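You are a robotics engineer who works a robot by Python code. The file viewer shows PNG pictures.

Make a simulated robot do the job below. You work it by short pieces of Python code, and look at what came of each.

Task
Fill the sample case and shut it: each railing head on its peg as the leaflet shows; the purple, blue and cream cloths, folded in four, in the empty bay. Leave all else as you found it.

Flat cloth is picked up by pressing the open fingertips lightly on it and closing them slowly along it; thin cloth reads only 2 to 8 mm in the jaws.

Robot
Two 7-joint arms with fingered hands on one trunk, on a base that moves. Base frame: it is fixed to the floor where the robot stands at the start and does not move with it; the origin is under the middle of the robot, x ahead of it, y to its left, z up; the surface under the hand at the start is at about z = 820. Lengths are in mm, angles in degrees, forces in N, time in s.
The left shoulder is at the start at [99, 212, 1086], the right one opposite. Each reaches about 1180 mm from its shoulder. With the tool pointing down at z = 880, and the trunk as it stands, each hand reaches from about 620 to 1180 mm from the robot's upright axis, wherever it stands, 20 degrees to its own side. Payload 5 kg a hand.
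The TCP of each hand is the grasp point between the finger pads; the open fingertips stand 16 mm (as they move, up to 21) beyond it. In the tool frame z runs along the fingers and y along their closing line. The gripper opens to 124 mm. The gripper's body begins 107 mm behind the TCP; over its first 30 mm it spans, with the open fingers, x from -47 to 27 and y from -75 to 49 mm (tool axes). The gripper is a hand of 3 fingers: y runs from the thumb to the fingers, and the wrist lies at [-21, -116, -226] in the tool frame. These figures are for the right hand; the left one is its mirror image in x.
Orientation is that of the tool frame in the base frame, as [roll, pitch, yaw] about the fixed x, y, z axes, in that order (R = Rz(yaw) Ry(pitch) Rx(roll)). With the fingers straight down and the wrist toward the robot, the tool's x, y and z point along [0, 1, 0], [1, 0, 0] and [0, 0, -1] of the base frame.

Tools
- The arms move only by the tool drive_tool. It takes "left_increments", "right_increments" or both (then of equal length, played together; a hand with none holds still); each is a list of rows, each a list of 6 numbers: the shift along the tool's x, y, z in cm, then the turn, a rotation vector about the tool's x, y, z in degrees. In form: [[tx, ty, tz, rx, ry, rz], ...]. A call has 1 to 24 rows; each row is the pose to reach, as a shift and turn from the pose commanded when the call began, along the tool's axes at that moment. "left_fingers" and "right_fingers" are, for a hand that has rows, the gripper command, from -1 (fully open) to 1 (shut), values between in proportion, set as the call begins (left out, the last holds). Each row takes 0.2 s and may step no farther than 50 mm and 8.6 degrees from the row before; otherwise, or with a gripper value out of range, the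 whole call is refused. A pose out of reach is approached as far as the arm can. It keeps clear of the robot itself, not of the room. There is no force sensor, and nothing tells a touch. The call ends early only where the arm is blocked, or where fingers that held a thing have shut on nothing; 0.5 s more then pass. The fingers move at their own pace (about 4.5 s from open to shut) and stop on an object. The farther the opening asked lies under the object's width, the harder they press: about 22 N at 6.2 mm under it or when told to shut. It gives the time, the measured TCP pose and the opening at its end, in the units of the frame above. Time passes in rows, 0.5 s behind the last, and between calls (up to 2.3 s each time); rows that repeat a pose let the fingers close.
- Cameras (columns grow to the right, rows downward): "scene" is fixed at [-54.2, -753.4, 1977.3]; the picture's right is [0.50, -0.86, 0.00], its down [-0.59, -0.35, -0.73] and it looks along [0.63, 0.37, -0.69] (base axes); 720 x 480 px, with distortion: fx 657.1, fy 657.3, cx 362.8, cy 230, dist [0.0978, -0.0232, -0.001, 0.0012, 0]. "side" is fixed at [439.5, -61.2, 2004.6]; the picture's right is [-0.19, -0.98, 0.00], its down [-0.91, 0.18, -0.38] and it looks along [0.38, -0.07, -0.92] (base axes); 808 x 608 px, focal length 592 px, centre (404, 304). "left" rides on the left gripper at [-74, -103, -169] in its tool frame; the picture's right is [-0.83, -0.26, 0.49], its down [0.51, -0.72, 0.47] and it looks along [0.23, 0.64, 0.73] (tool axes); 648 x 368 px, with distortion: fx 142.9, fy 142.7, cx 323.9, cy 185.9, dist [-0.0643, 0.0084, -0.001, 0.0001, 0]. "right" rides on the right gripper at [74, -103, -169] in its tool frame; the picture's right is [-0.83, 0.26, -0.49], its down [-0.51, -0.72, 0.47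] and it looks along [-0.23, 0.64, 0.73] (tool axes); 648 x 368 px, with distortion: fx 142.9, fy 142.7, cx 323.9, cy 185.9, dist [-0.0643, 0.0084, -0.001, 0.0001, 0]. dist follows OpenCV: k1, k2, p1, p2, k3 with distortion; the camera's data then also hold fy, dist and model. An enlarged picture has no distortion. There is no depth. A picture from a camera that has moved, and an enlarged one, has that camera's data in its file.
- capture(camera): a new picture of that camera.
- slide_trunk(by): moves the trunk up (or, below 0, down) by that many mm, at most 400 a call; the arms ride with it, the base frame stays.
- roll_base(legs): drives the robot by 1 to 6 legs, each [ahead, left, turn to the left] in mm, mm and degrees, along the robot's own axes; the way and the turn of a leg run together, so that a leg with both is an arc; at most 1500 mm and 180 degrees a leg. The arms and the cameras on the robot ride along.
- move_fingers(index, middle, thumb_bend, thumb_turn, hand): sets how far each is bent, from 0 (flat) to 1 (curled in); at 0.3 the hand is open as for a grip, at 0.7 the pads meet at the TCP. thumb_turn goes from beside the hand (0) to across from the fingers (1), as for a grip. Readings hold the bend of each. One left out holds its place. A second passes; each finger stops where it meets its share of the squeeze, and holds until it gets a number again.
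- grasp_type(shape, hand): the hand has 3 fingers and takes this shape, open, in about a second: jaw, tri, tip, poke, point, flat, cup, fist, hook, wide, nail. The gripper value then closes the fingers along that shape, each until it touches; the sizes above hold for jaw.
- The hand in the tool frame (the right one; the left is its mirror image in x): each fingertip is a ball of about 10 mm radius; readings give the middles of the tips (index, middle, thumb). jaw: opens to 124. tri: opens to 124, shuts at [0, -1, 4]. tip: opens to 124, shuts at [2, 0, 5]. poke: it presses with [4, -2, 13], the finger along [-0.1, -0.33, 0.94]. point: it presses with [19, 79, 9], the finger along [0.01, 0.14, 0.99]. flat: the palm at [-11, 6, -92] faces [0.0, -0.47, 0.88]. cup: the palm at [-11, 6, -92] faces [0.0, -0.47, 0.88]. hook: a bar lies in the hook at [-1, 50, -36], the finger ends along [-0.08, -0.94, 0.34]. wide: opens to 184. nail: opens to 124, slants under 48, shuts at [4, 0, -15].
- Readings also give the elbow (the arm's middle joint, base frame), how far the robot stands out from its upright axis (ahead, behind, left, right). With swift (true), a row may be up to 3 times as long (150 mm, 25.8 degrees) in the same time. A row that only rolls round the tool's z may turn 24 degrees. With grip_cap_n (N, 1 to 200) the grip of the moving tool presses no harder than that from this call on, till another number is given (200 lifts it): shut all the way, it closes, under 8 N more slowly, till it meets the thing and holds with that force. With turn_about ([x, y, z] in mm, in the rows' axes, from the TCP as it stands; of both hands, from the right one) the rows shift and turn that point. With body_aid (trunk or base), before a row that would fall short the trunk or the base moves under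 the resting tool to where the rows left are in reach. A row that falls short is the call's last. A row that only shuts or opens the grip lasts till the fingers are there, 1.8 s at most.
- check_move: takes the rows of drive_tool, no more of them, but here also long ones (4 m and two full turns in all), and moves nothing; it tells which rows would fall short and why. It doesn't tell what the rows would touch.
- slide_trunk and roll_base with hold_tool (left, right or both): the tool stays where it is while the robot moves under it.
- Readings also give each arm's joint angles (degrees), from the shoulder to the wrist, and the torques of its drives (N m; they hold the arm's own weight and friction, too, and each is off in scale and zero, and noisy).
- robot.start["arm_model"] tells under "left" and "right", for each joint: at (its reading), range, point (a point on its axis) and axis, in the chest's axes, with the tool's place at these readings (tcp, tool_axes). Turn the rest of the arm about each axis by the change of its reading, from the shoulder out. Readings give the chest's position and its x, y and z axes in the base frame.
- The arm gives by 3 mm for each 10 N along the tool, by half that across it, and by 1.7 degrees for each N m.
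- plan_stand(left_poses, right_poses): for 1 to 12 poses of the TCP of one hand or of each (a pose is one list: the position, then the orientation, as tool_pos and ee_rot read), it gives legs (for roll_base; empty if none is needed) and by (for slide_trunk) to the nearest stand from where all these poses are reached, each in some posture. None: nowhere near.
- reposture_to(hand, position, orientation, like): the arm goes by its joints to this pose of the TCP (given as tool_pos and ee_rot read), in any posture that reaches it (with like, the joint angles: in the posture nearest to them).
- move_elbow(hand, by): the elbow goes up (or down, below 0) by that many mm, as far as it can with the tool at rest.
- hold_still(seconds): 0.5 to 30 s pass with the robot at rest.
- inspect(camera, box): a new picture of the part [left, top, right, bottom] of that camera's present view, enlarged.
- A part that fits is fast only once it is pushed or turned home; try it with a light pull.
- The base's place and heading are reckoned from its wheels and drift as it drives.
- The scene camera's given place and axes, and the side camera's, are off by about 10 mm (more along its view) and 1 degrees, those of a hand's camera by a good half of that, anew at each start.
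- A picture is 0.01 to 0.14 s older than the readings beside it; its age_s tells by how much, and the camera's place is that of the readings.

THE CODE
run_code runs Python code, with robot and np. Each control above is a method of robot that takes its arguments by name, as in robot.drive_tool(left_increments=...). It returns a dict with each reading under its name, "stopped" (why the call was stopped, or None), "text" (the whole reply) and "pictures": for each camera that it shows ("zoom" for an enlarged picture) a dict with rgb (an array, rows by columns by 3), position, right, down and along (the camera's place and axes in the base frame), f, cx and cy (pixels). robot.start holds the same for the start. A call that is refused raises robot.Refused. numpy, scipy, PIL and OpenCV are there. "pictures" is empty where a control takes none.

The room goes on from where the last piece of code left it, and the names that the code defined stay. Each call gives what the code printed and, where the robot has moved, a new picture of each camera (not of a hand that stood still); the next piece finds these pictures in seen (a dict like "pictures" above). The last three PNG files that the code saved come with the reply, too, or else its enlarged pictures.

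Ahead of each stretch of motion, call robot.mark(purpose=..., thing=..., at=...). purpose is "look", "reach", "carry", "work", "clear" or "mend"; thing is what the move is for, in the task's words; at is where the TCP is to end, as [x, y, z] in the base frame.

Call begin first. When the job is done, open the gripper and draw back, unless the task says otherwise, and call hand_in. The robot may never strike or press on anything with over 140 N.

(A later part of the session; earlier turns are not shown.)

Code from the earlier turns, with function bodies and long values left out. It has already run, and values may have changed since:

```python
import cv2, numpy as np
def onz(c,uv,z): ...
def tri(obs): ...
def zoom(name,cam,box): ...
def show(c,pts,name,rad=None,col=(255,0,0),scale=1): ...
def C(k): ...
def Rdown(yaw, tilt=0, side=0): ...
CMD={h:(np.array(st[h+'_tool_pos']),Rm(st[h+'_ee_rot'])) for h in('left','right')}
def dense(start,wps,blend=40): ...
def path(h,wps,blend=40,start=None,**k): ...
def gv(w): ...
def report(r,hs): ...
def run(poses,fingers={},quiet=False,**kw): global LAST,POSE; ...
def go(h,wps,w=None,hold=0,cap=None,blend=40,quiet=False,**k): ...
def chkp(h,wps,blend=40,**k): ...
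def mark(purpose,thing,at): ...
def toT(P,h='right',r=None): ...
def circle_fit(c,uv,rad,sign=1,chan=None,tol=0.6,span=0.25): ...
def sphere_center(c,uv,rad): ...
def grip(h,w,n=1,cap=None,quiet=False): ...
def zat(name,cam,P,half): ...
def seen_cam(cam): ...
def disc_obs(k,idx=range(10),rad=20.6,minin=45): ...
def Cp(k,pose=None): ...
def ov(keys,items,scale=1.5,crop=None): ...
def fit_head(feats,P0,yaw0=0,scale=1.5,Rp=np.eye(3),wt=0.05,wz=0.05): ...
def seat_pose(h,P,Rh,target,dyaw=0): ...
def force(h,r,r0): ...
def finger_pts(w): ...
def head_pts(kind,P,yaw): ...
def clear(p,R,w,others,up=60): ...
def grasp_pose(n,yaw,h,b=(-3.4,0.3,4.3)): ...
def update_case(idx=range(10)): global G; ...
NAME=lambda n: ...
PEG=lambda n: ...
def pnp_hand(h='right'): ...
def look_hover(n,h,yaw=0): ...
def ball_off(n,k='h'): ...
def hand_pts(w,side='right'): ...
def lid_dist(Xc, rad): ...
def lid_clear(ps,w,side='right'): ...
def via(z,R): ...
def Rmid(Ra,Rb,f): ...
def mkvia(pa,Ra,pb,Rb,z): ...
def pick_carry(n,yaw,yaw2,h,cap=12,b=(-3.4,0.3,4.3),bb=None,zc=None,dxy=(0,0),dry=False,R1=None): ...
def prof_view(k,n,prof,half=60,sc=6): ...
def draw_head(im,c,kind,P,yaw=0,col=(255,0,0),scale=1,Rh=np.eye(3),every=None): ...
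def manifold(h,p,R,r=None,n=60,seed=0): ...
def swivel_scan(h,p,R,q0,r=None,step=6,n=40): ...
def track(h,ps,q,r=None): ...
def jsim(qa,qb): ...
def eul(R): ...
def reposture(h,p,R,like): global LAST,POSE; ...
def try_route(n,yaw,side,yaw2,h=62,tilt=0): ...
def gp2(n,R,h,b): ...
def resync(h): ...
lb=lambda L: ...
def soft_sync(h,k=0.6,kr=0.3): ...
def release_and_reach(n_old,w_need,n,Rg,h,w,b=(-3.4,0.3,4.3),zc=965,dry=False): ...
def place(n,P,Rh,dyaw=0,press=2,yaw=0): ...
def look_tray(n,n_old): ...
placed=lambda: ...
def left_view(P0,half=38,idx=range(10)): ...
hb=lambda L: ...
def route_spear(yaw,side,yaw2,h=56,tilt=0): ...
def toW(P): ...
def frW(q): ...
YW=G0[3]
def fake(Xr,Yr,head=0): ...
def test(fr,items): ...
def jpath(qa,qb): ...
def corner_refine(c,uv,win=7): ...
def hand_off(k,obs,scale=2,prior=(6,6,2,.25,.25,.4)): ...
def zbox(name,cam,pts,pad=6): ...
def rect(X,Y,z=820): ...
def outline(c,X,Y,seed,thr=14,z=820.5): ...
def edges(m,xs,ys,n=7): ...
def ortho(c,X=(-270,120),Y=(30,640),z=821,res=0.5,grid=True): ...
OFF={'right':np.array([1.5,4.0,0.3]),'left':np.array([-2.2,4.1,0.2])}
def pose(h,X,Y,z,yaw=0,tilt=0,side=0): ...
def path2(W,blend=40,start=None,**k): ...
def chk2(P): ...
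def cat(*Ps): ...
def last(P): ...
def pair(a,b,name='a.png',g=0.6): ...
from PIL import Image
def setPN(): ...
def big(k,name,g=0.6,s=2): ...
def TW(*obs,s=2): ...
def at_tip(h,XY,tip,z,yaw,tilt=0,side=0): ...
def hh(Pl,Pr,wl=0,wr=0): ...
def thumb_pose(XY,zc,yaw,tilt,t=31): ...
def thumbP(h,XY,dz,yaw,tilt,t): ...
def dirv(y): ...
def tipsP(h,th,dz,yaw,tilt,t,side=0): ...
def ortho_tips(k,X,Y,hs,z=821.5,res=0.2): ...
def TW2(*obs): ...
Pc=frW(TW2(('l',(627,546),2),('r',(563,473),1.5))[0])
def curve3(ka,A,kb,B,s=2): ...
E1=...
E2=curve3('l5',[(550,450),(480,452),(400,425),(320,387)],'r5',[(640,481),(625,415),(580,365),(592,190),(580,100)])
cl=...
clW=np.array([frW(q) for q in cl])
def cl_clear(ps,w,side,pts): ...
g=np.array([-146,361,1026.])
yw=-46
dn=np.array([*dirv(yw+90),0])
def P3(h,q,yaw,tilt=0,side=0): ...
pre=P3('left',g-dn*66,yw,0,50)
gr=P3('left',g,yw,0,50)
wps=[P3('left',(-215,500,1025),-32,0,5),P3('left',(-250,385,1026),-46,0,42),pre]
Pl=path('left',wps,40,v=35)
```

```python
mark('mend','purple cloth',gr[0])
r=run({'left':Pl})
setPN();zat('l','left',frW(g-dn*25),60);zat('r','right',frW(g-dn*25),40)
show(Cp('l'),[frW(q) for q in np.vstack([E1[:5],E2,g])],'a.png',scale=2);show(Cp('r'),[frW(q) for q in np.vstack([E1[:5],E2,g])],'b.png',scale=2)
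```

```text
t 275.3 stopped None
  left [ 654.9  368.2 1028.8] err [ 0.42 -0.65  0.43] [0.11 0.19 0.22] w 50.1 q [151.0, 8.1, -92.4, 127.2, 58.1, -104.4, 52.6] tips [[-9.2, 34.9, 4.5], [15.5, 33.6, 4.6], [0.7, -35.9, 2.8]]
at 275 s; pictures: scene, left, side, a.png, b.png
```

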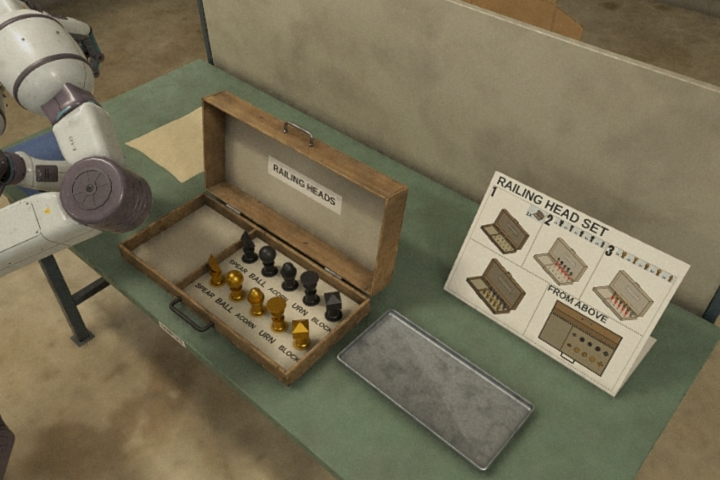

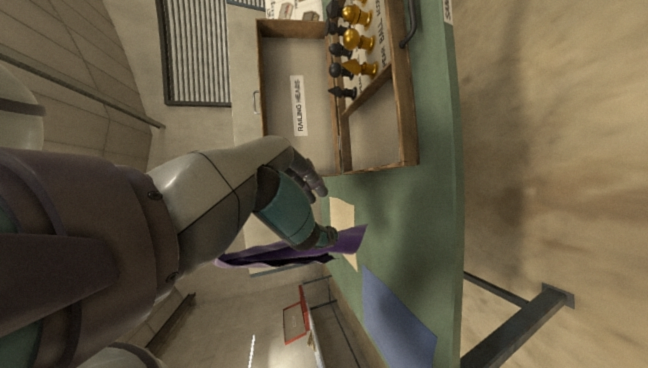

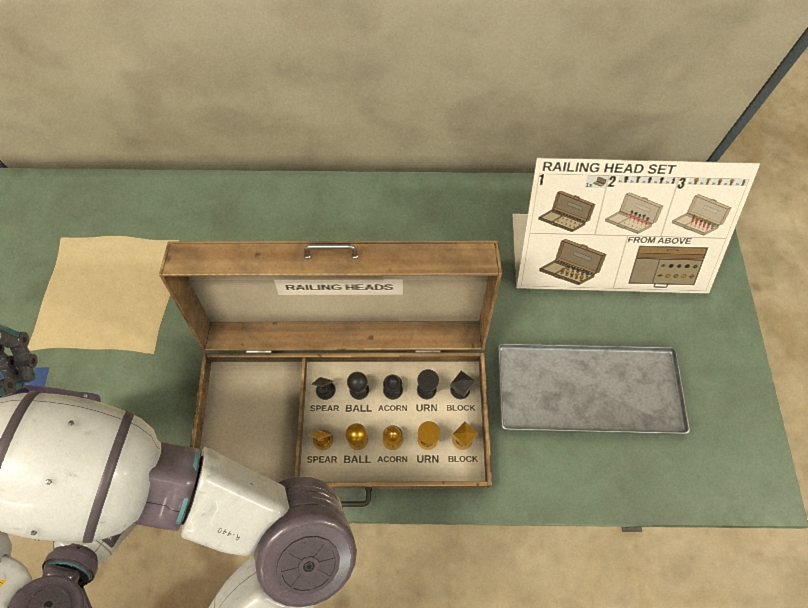

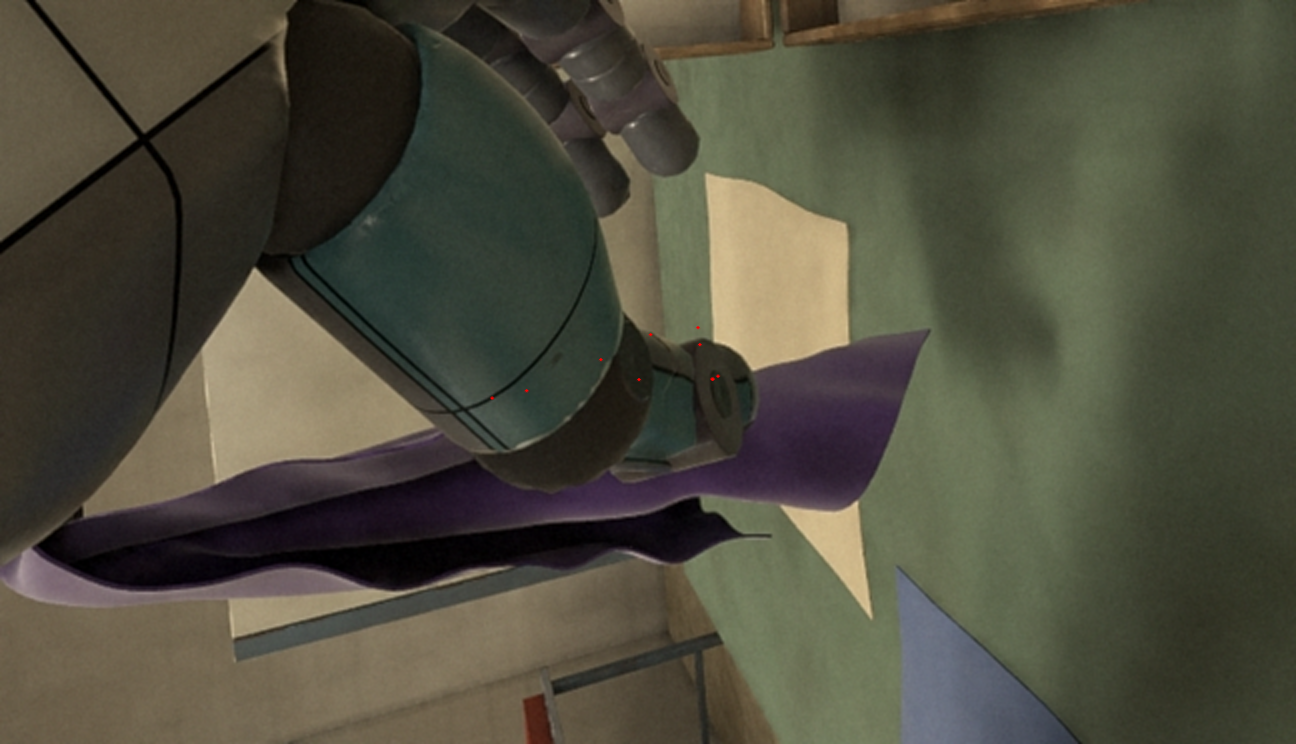

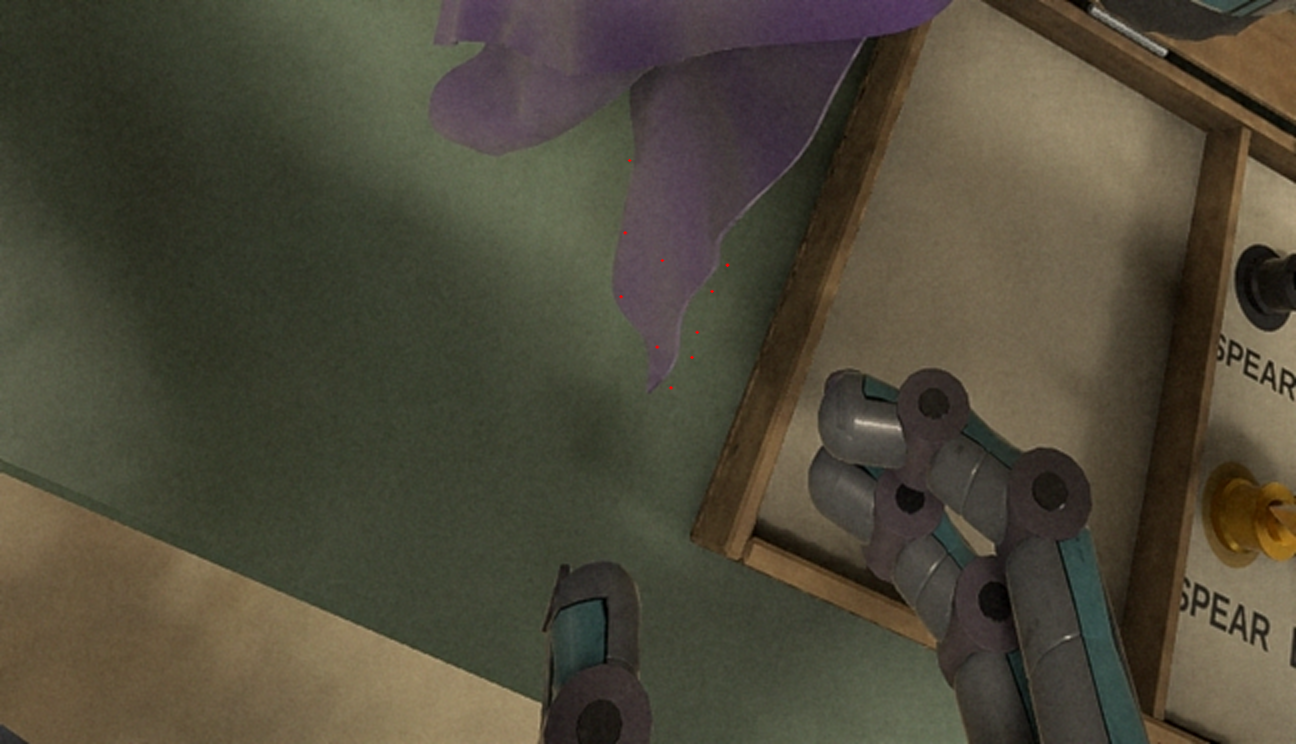

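```python
gr=P3('left',g+[-1,3,0],yw,0,50)
mark('mend','purple cloth',gr[0])
ps=path('left',[gr],v=18)
r=run({'left':ps+[ps[-1]]*1},{'left':gv(40)})
r=run({'left':[ps[-1]]*7},{'left':1.0})
setPN();zat('l','left',frW(g),60);zat('r','right',frW(g),40);pair('l','r')
```

```text
t 277.1 stopped None
  left [ 710.6  407.4 1028.8] err [0.71 0.13 0.43] [0.06 0.15 0.24] w 40.4 q [150.5, 16.5, -94.8, 128.4, 54.6, -99.2, 47.3] tips [[-8.7, 29.5, 5.2], [16.4, 30.5, 5.5], [0.4, -30.8, 2.8]]
t 280.0 stopped None
  left [ 710.5  407.3 1028.8] err [0.61 0.03 0.43] [0.06 0.15 0.24] w 0.0 q [150.5, 16.4, -94.8, 128.4, 54.7, -99.3, 47.3] tips [[-8.2, 5.5, 6.1], [15.3, 0.2, 4.7], [0.8, -12.5, 4.3]]
at 280 s; pictures: scene, left, side, a.png
```

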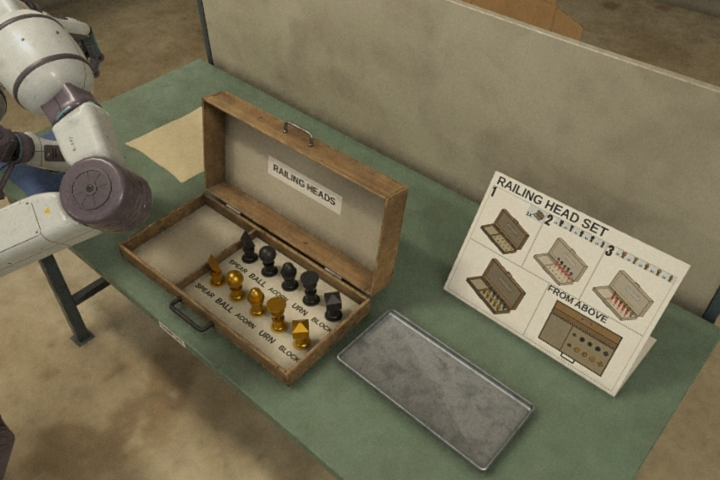

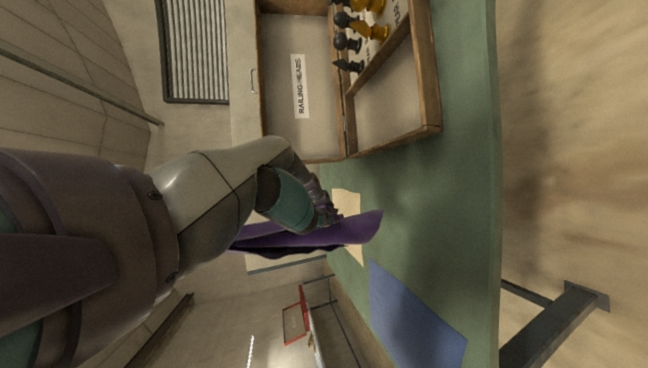

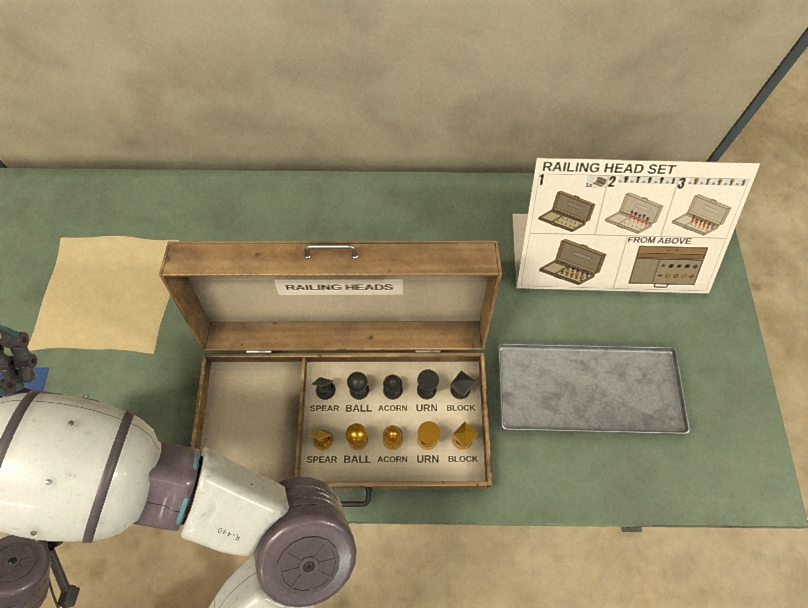

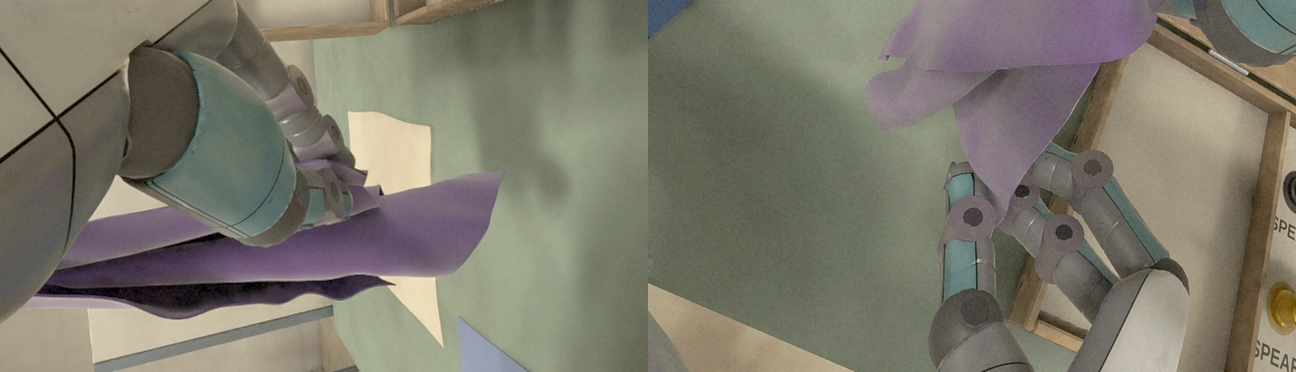

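```python
W={'left':[P3('left',(-205,345,1075),-55,0,25),P3('left',(-226,325,1118),-66,0,5)],'right':[P3('right',(-62,350,1180),4),P3('right',(-42,325,1128),6)]}
P=path2(W,30,v=18,w=5)
print([round(float(np.linalg.norm(a[0]-b[0]))) for a,b in zip(P['left'],P['right'])],min(hh(a,b)[0] for a,b in zip(P['left'],P['right'])),lid_clear(P['right'],5))
if chk2(P):
    mark('mend','purple cloth',W['left'][-1][0])
    r=run(P)
    setPN();box=rect((-260,20),(280,400),850)+rect((-240,-20),(300,350),1130)
    zbox('l','left',box);zbox('r','right',box);zbox('sc','scene',box)
    big('l','a.png',0.5,1.5);big('r','b.png',0.5,1.5);big('sc','c.png',s=1.3)
```

```text
[192, 186, 179, 174, 172, 170, 170, 170, 172, 175, 179, 181] 27.0 124.8
12 rows: every row is in reach
t 283.3 stopped None
  left [ 627.4  386.4 1122.3] err [ 0.52 -0.25  0.52] [-0.22  0.06 -0.13] w 0.0 q [140.8, 28.1, -68.8, 120.0, 93.0, -77.0, 30.1] tips [[-8.2, 5.5, 6.1], [15.3, 0.2, 4.7], [0.8, -12.5, 4.3]]
  right [ 803.5  350.4 1131.9] err [-0.2   0.85  0.2 ] [-0.02 -0.2  -0.21] w 3.1 q [138.8, 44.7, -70.0, 111.7, 76.4, -94.9, 58.1] tips [[8.9, 9.1, 3.8], [-15.1, 5.5, 2.5], [-1.0, -4.3, 1.1]]
at 284 s; pictures: scene, right, left, side, a.png, b.png, c.png
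```

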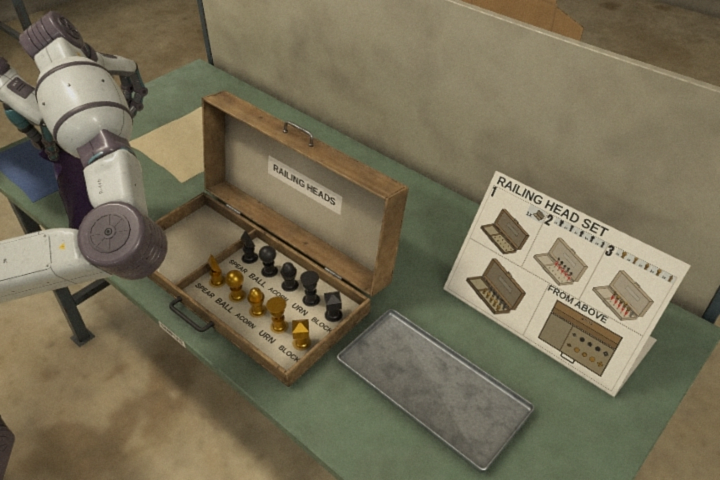

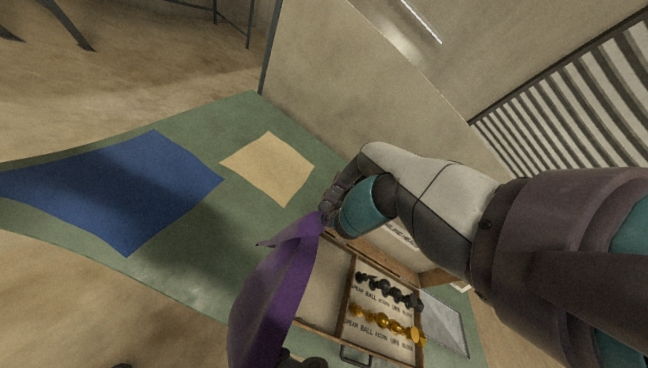

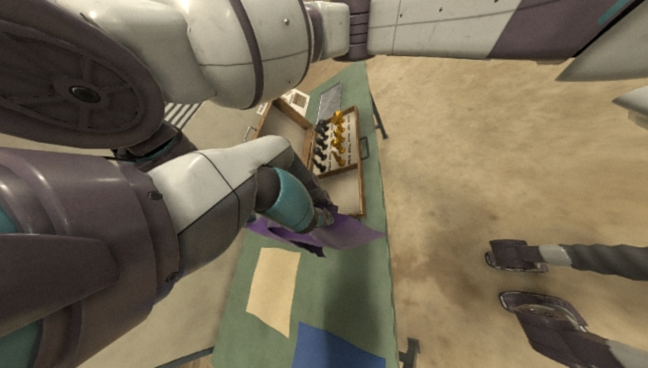

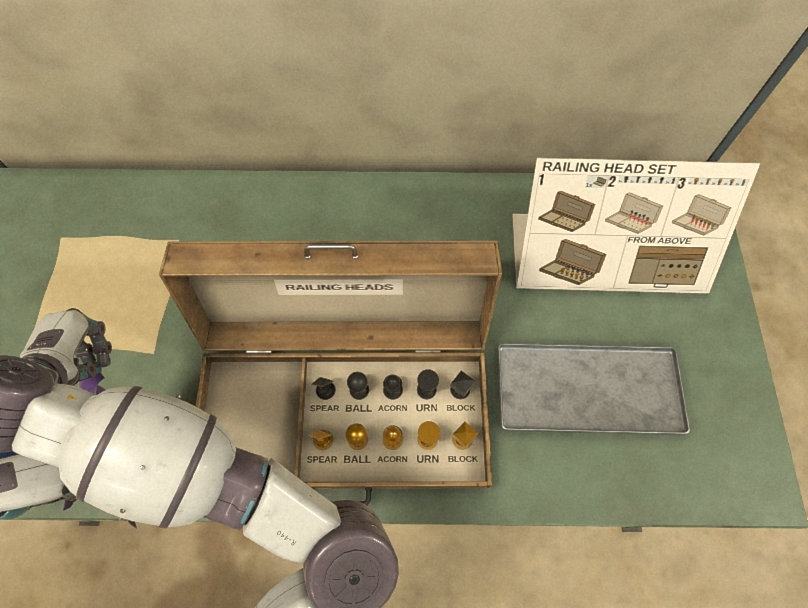

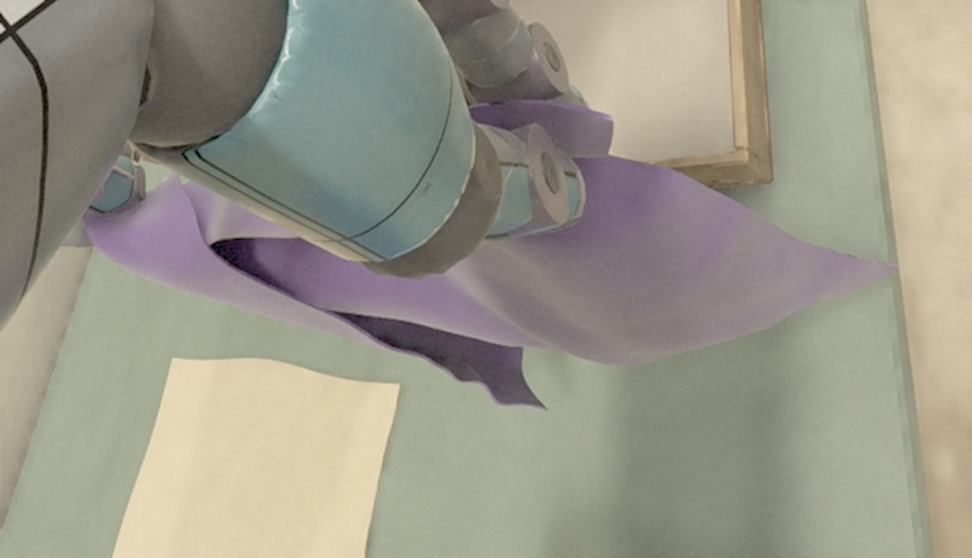

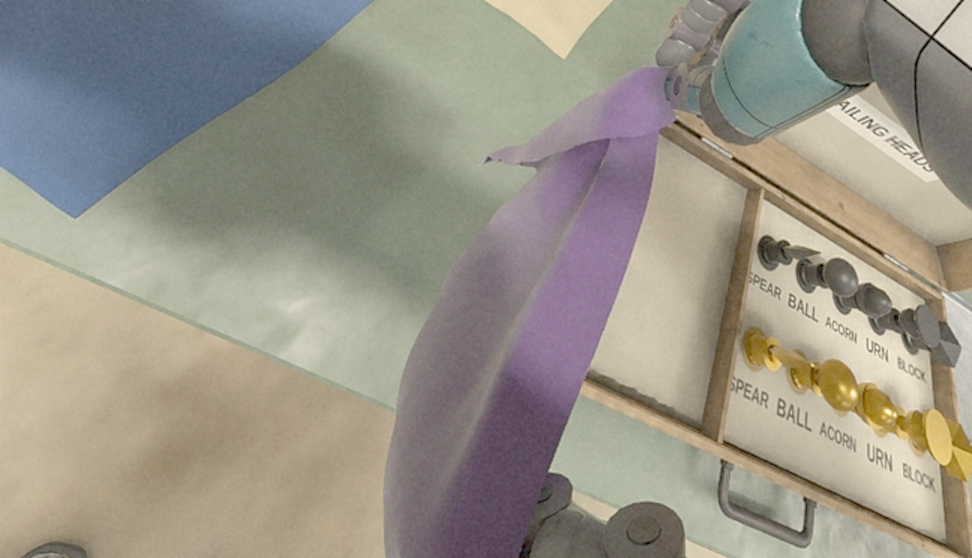

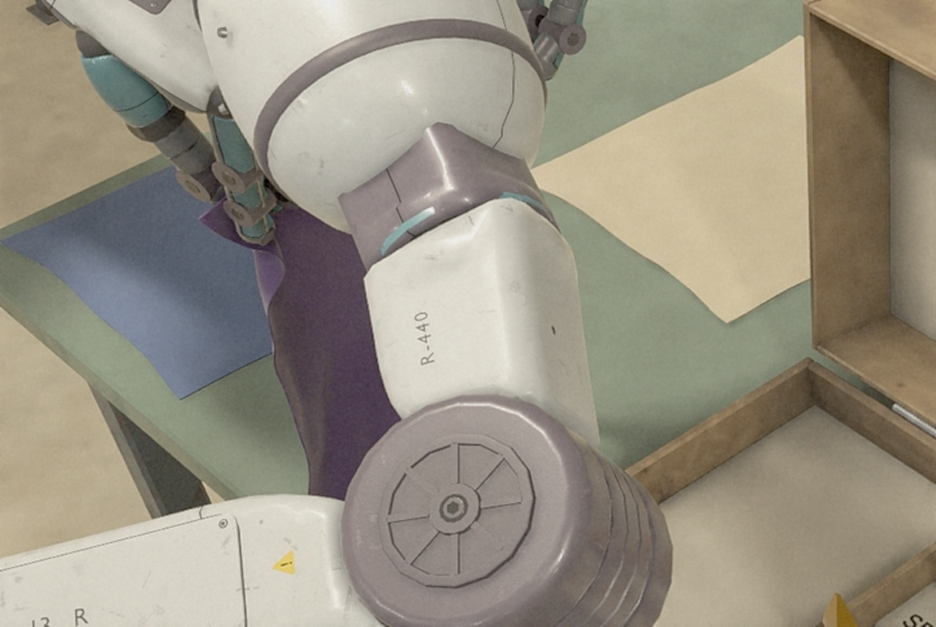

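```python
FLp=TW2(('l',(546,408),1.5),('r',(484,161),1.5));print('FL',FLp)
c=Cp('l')
for z in(835,850,865): print(z,'spine end',toW(onz(c,np.array((523,348))/1.5,z)).round(),'belly',toW(onz(c,np.array((620,364))/1.5,z)).round(),'near corner',toW(onz(c,np.array((897,268))/1.5,z)).round())
zat('r6','right',frW(FLp[0]),31);zat('l6','left',frW(FLp[0]),31);pair('l6','r6','a.png',0.5)
print(toW(Cp('l')['position']),toW(Cp('r')['position']))
```

```text
FL (array([-81. , 381.2, 882.5]), [1.7, 1.7])
835 spine end [-30. 346. 835.] belly [-99. 353. 835.] near corner [-256.  303.  835.]
850 spine end [-40. 348. 850.] belly [-107.  354.  850.] near corner [-258.  305.  850.]
865 spine end [-51. 349. 865.] belly [-115.  355.  865.] near corner [-261.  308.  865.]
[-343.98  385.22 1283.34] [-157.17  391.53 1301.98]
at 284 s; pictures: a.png
```

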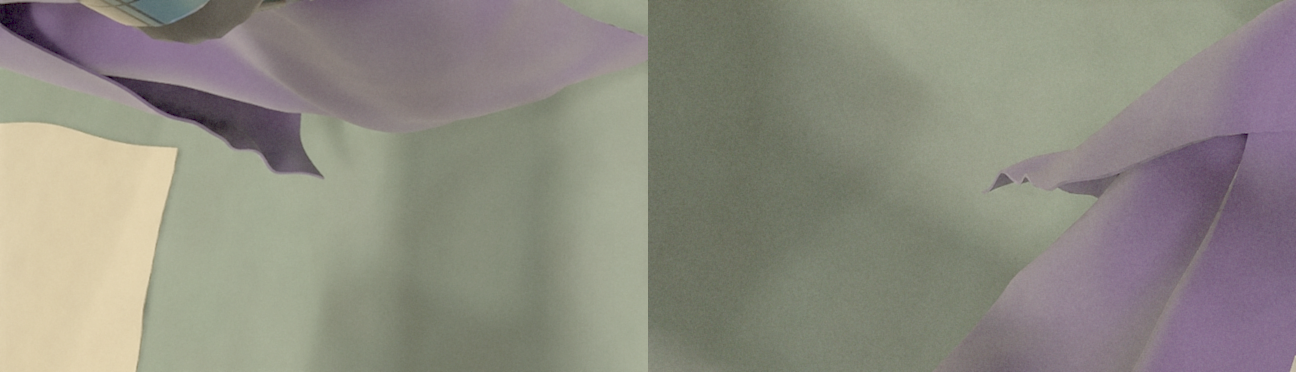

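```python
def wp2(Y,z): return {'left':P3('left',(-199,Y,z+2.5),-64,0,3),'right':P3('right',(-14,Y,z+3),6)}
S=[wp2(548,1112),wp2(540,1075),wp2(345,862),wp2(320,838)]
W={h:[s[h] for s in S] for h in('left','right')}
P=path2(W,25,v=32,vend=0.2)
print(len(P['left']),min(hh(a,b)[0] for a,b in zip(P['left'],P['right'])),lid_clear(P['right'],5),[toW(P[h][-1][0]).round() for h in P])
if chk2(P):
    mark('mend','purple cloth',W['left'][-1][0])
    r=run(P)
    setPN();box=rect((-250,60),(280,590))
    zbox('l','left',box);zbox('r','right',box);zbox('s','side',box)
    ims=[ortho(Cp(k) if k!='s' else C(k),(-260,70),(260,600),z=821.5,res=0.6)[0] for k in('l','r','s')]
    Image.fromarray(np.hstack(ims)).save('a.png')
```

```text
21 24.2 51.4 [array([-196.,  316.,  844.]), array([-15., 316., 845.])]
21 rows: every row is in reach
t 288.9 stopped None
  left [653.2 376.2 844.5] err [ 0.76 -0.11  0.21] [-0.32  0.02  0.07] w 0.0 q [116.5, 30.8, -81.7, 126.6, 62.8, -67.2, 33.4] tips [[-8.2, 5.5, 6.1], [15.3, 0.2, 4.7], [0.8, -12.5, 4.3]]
  right [829.6 339.9 845.3] err [-0.51  0.92  0.6 ] [-0.22 -0.18  0.19] w 3.1 q [119.9, 49.4, -84.0, 118.1, 53.5, -76.0, 65.1] tips [[8.9, 9.1, 3.8], [-15.1, 5.5, 2.5], [-1.0, -4.3, 1.1]]
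at 289 s; pictures: scene, right, left, side, a.png
```

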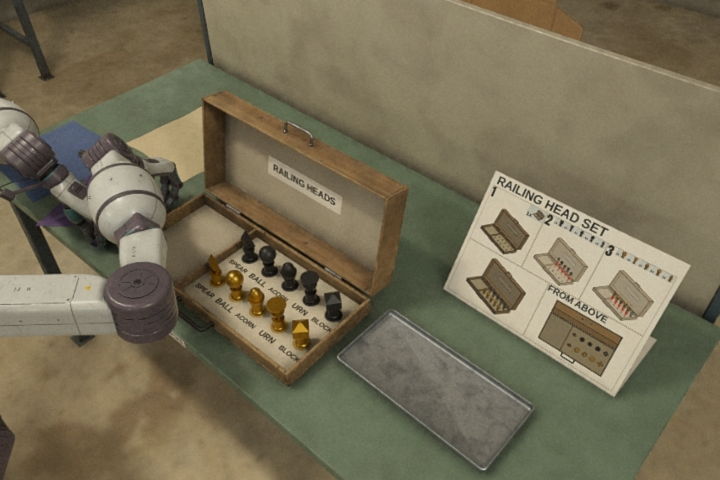

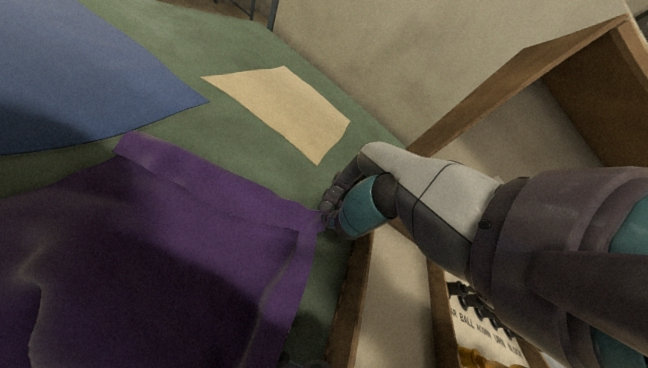

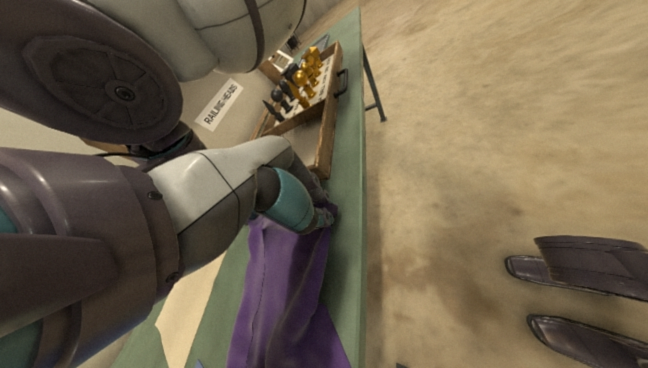

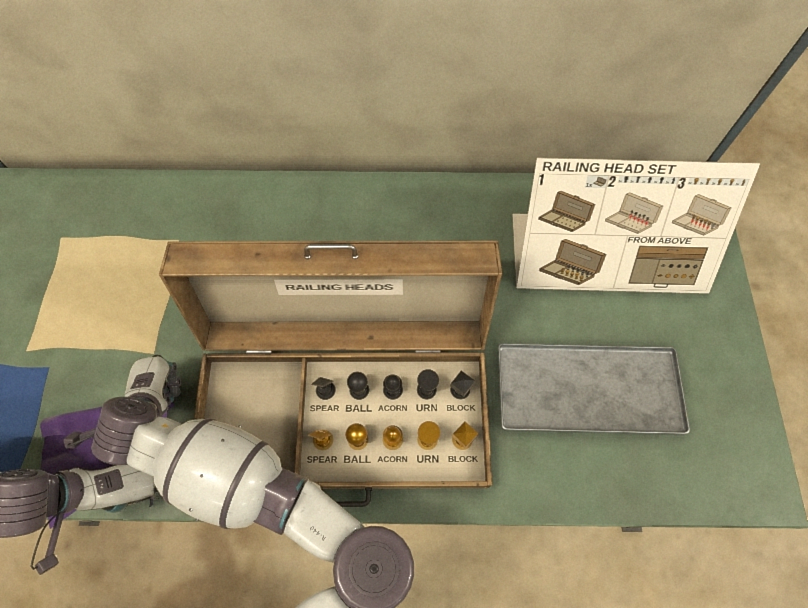

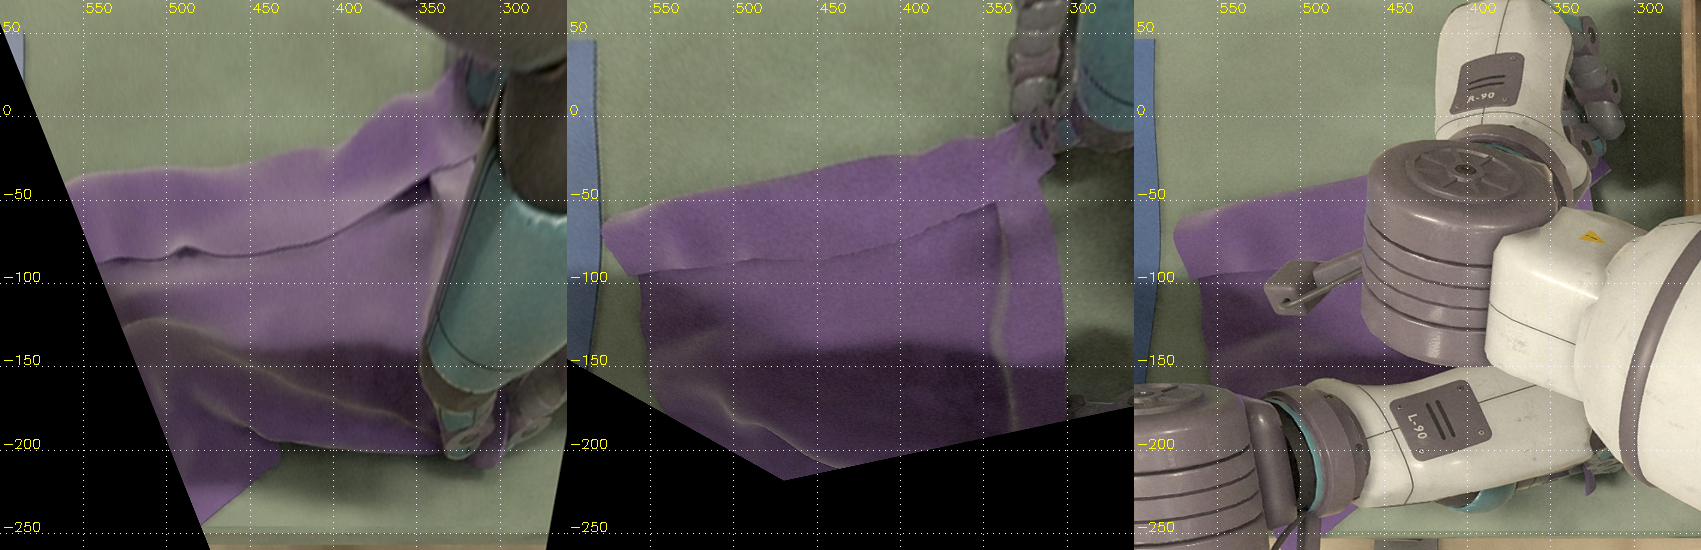

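```python
zoom('l','left',[170,190,480,368]);zoom('r','right',[0,110,400,368]);zbox('sc','scene',rect((-290,20),(330,600)))
big('l','a.png',0.5,1.5);big('r','b.png',0.5,1.5);big('sc','c.png',s=1.4)
```

```text
at 289 s; pictures: a.png, b.png, c.png
```

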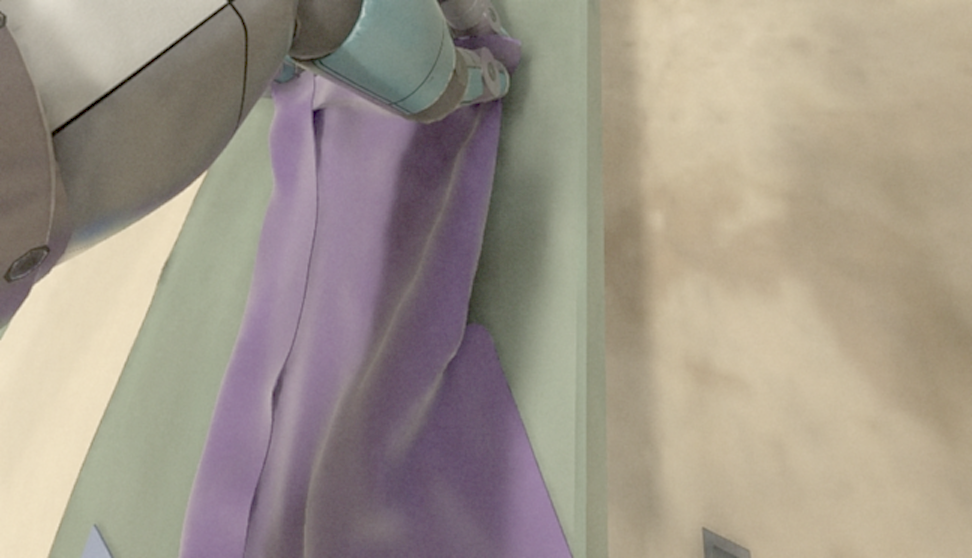

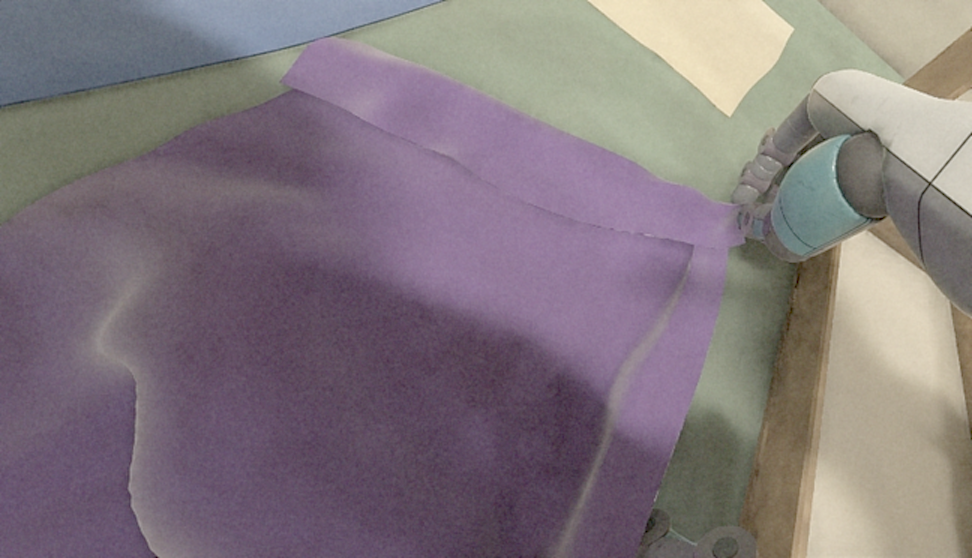

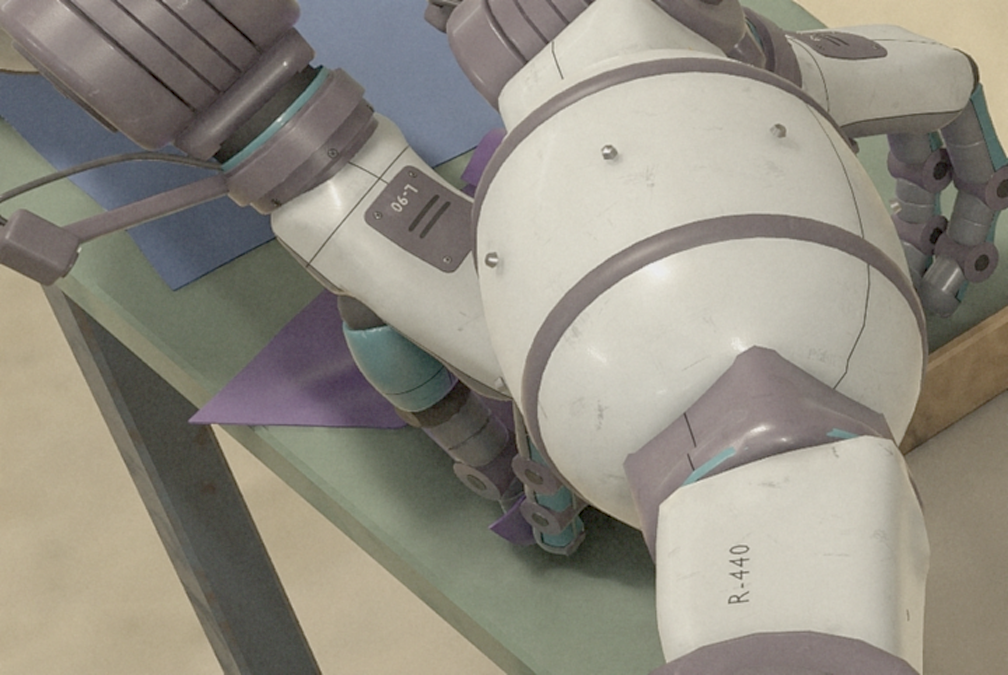

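```python
up=lambda h,d:(CMD[h][0]+[0,0,d],CMD[h][1])
mark('reach','purple cloth',pose('right',-90,335,900,20)[0])
r=run({'left':[up('left',2)]*3,'right':[up('right',2)]*3},{'left':gv(56),'right':gv(56)},quiet=True)
W={'left':[up('left',60),pose('left',-160,480,915,-20,0),pose('left',-134,528,895,4,0)],'right':[up('right',60),pose('right',-50,325,910,12,0),pose('right',-88,332,895,20,0)]}
P=path2(W,30,v=36)
print(len(P['left']),min(hh(a,b,56,56)[0] for a,b in zip(P['left'],P['right'])),lid_clear(P['right'],56))
if chk2(P):
    r=run(P)
    setPN();box=rect((-280,30),(280,590))
    zbox('l','left',box);zbox('r','right',box);zbox('s','side',box)
    ims=[ortho(Cp(k) if k!='s' else C(k),(-290,40),(270,600),z=822,res=0.42)[0] for k in('l','r')]
    Image.fromarray(np.hstack(ims)).save('a.png');pair('l','r','b.png')
```

```text
13 8.2 43.6
13 rows: every row is in reach
t 293.3 stopped None
  left [758.1 562.9 894.9] err [ 0.13 -0.51  0.1 ] [-0.2   0.03  0.09] w 55.8 q [120.5, 45.8, -78.2, 133.5, 55.0, -97.6, 86.6] tips [[-7.8, 38.3, 5.0], [14.7, 37.9, 4.0], [0.2, -39.3, 4.4]]
  right [759.4 369.3 894.5] err [-0.17  0.12 -0.2 ] [-0.08 -0.11 -0.01] w 55.2 q [122.7, 53.9, -80.8, 127.4, 62.0, -74.3, 55.7] tips [[9.2, 37.8, 4.6], [-15.8, 37.8, 5.2], [0.3, -38.5, 4.2]]
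at 293 s; pictures: scene, right, left, side, a.png, b.png
```

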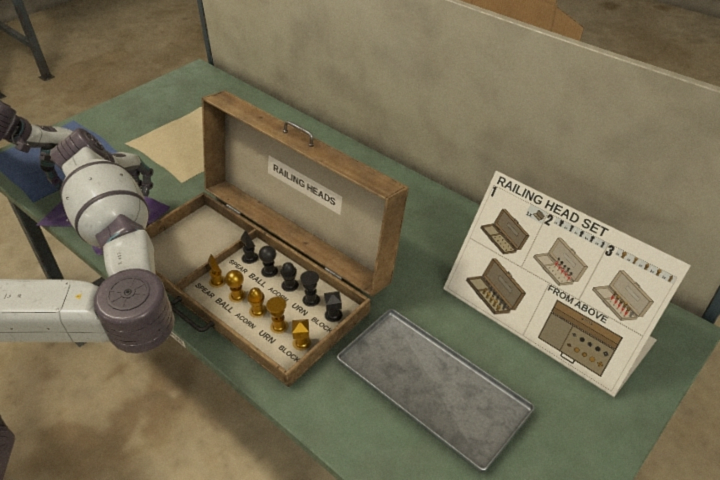

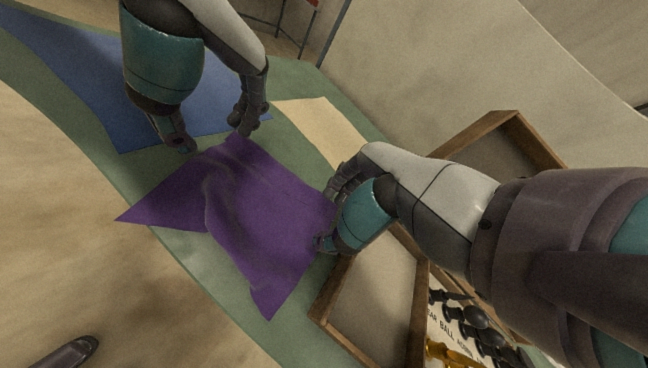

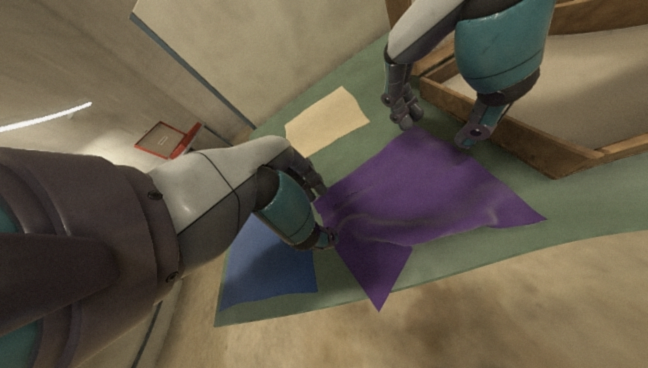

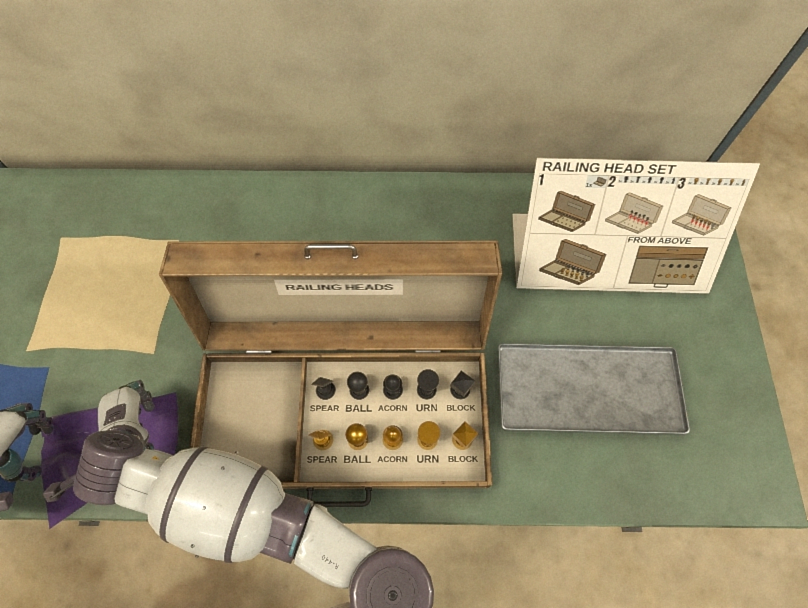

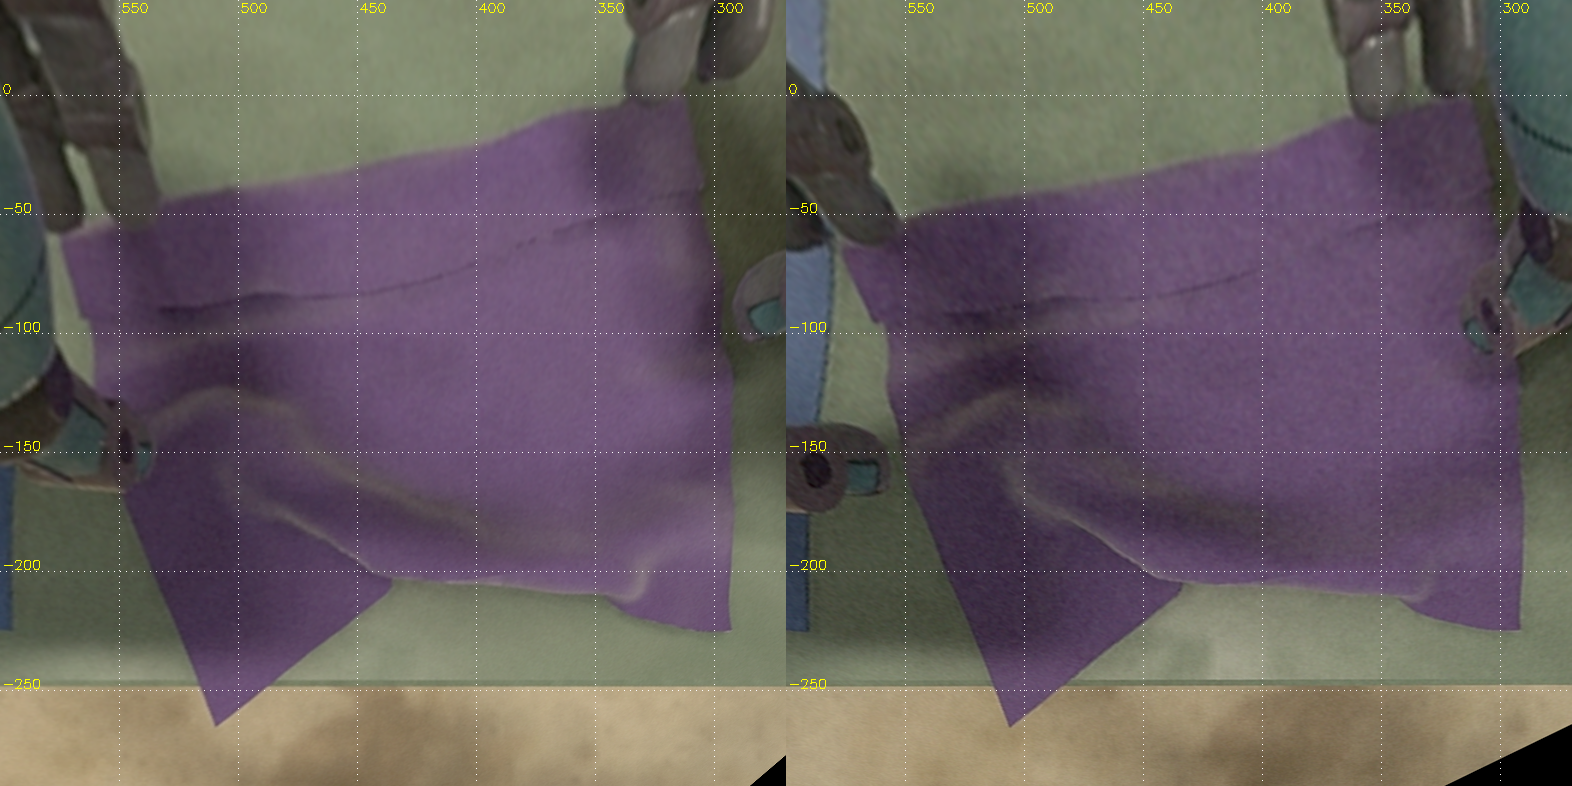

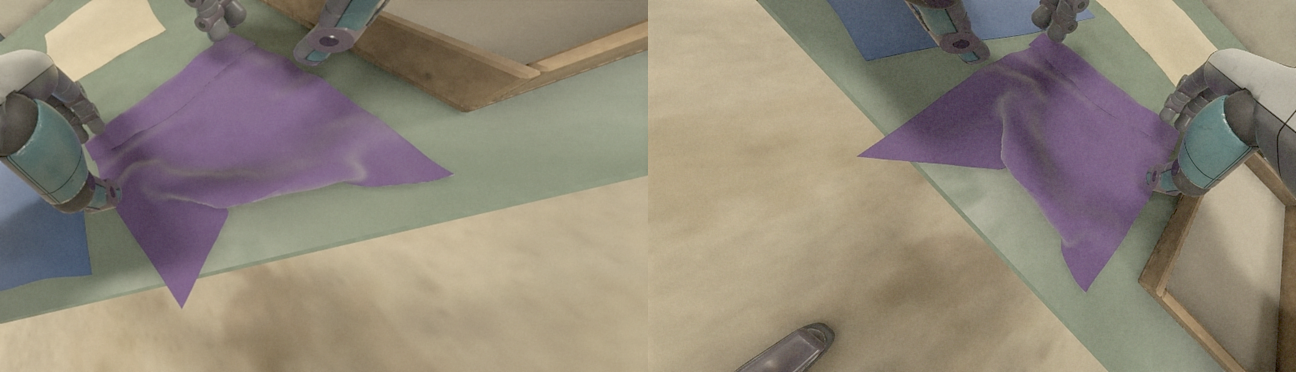

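```python
ZC={'right':836.2,'left':838.5}
def pinchP(h,XY,dz,yaw,tilt=0.2,side=0):
    p,R=pose(h,XY[0],XY[1],0,yaw,tilt,side);p=p.copy();p[2]=ZC[h]+dz;return p,R
PP={'right':((-90,324),10),'left':((-132,529.5),12)}
W={h:[pinchP(h,PP[h][0],25,PP[h][1]),pinchP(h,PP[h][0],-5,PP[h][1])] for h in PP}
P=path2(W,15,v=20,vend=0.12)
print(len(P['left']),min(hh(a,b,52,52)[0] for a,b in zip(P['left'],P['right'])))
if chk2(P):
    mark('reach','purple cloth',W['right'][-1][0])
    r=run(P,{'left':gv(52),'right':gv(52)});print(r['left_ee_rot'],r['right_ee_rot'])
    setPN();zat('l','left',frW([*PP['right'][0],825]),40);zat('r','right',frW([*PP['left'][0],825]),45);pair('l','r')
    Image.fromarray(np.hstack([ortho_tips('r',(-210,-50),(470,590),['left'],res=0.25),ortho_tips('l',(-170,-10),(270,390),['right'],res=0.25)])).save('b.png')
```

```text
8 7.1
8 rows: every row is in reach
t 295.4 stopped None
  right [756.1 363.  835.7] err [-0.5   1.21  4.5 ] [0.01 0.2  0.29] w 52.1 q [118.3, 53.2, -84.3, 128.6, 52.2, -76.9, 67.6] tips [[8.5, 35.9, 5.0], [-16.5, 36.1, 4.6], [-0.5, -36.5, 3.0]]
  left [760.6 563.9 838.4] err [-0.12 -0.54  4.9 ] [-0.3  -0.3  -0.21] w 53.0 q [116.2, 44.1, -82.4, 133.0, 47.6, -100.2, 95.2] tips [[-8.3, 34.6, 4.9], [15.0, 35.4, 3.8], [0.9, -36.6, 2.4]]
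[179.5, 0.3, 90.1] [180.0, 0.0, 88.6]
at 295 s; pictures: scene, right, left, side, a.png, b.png
```

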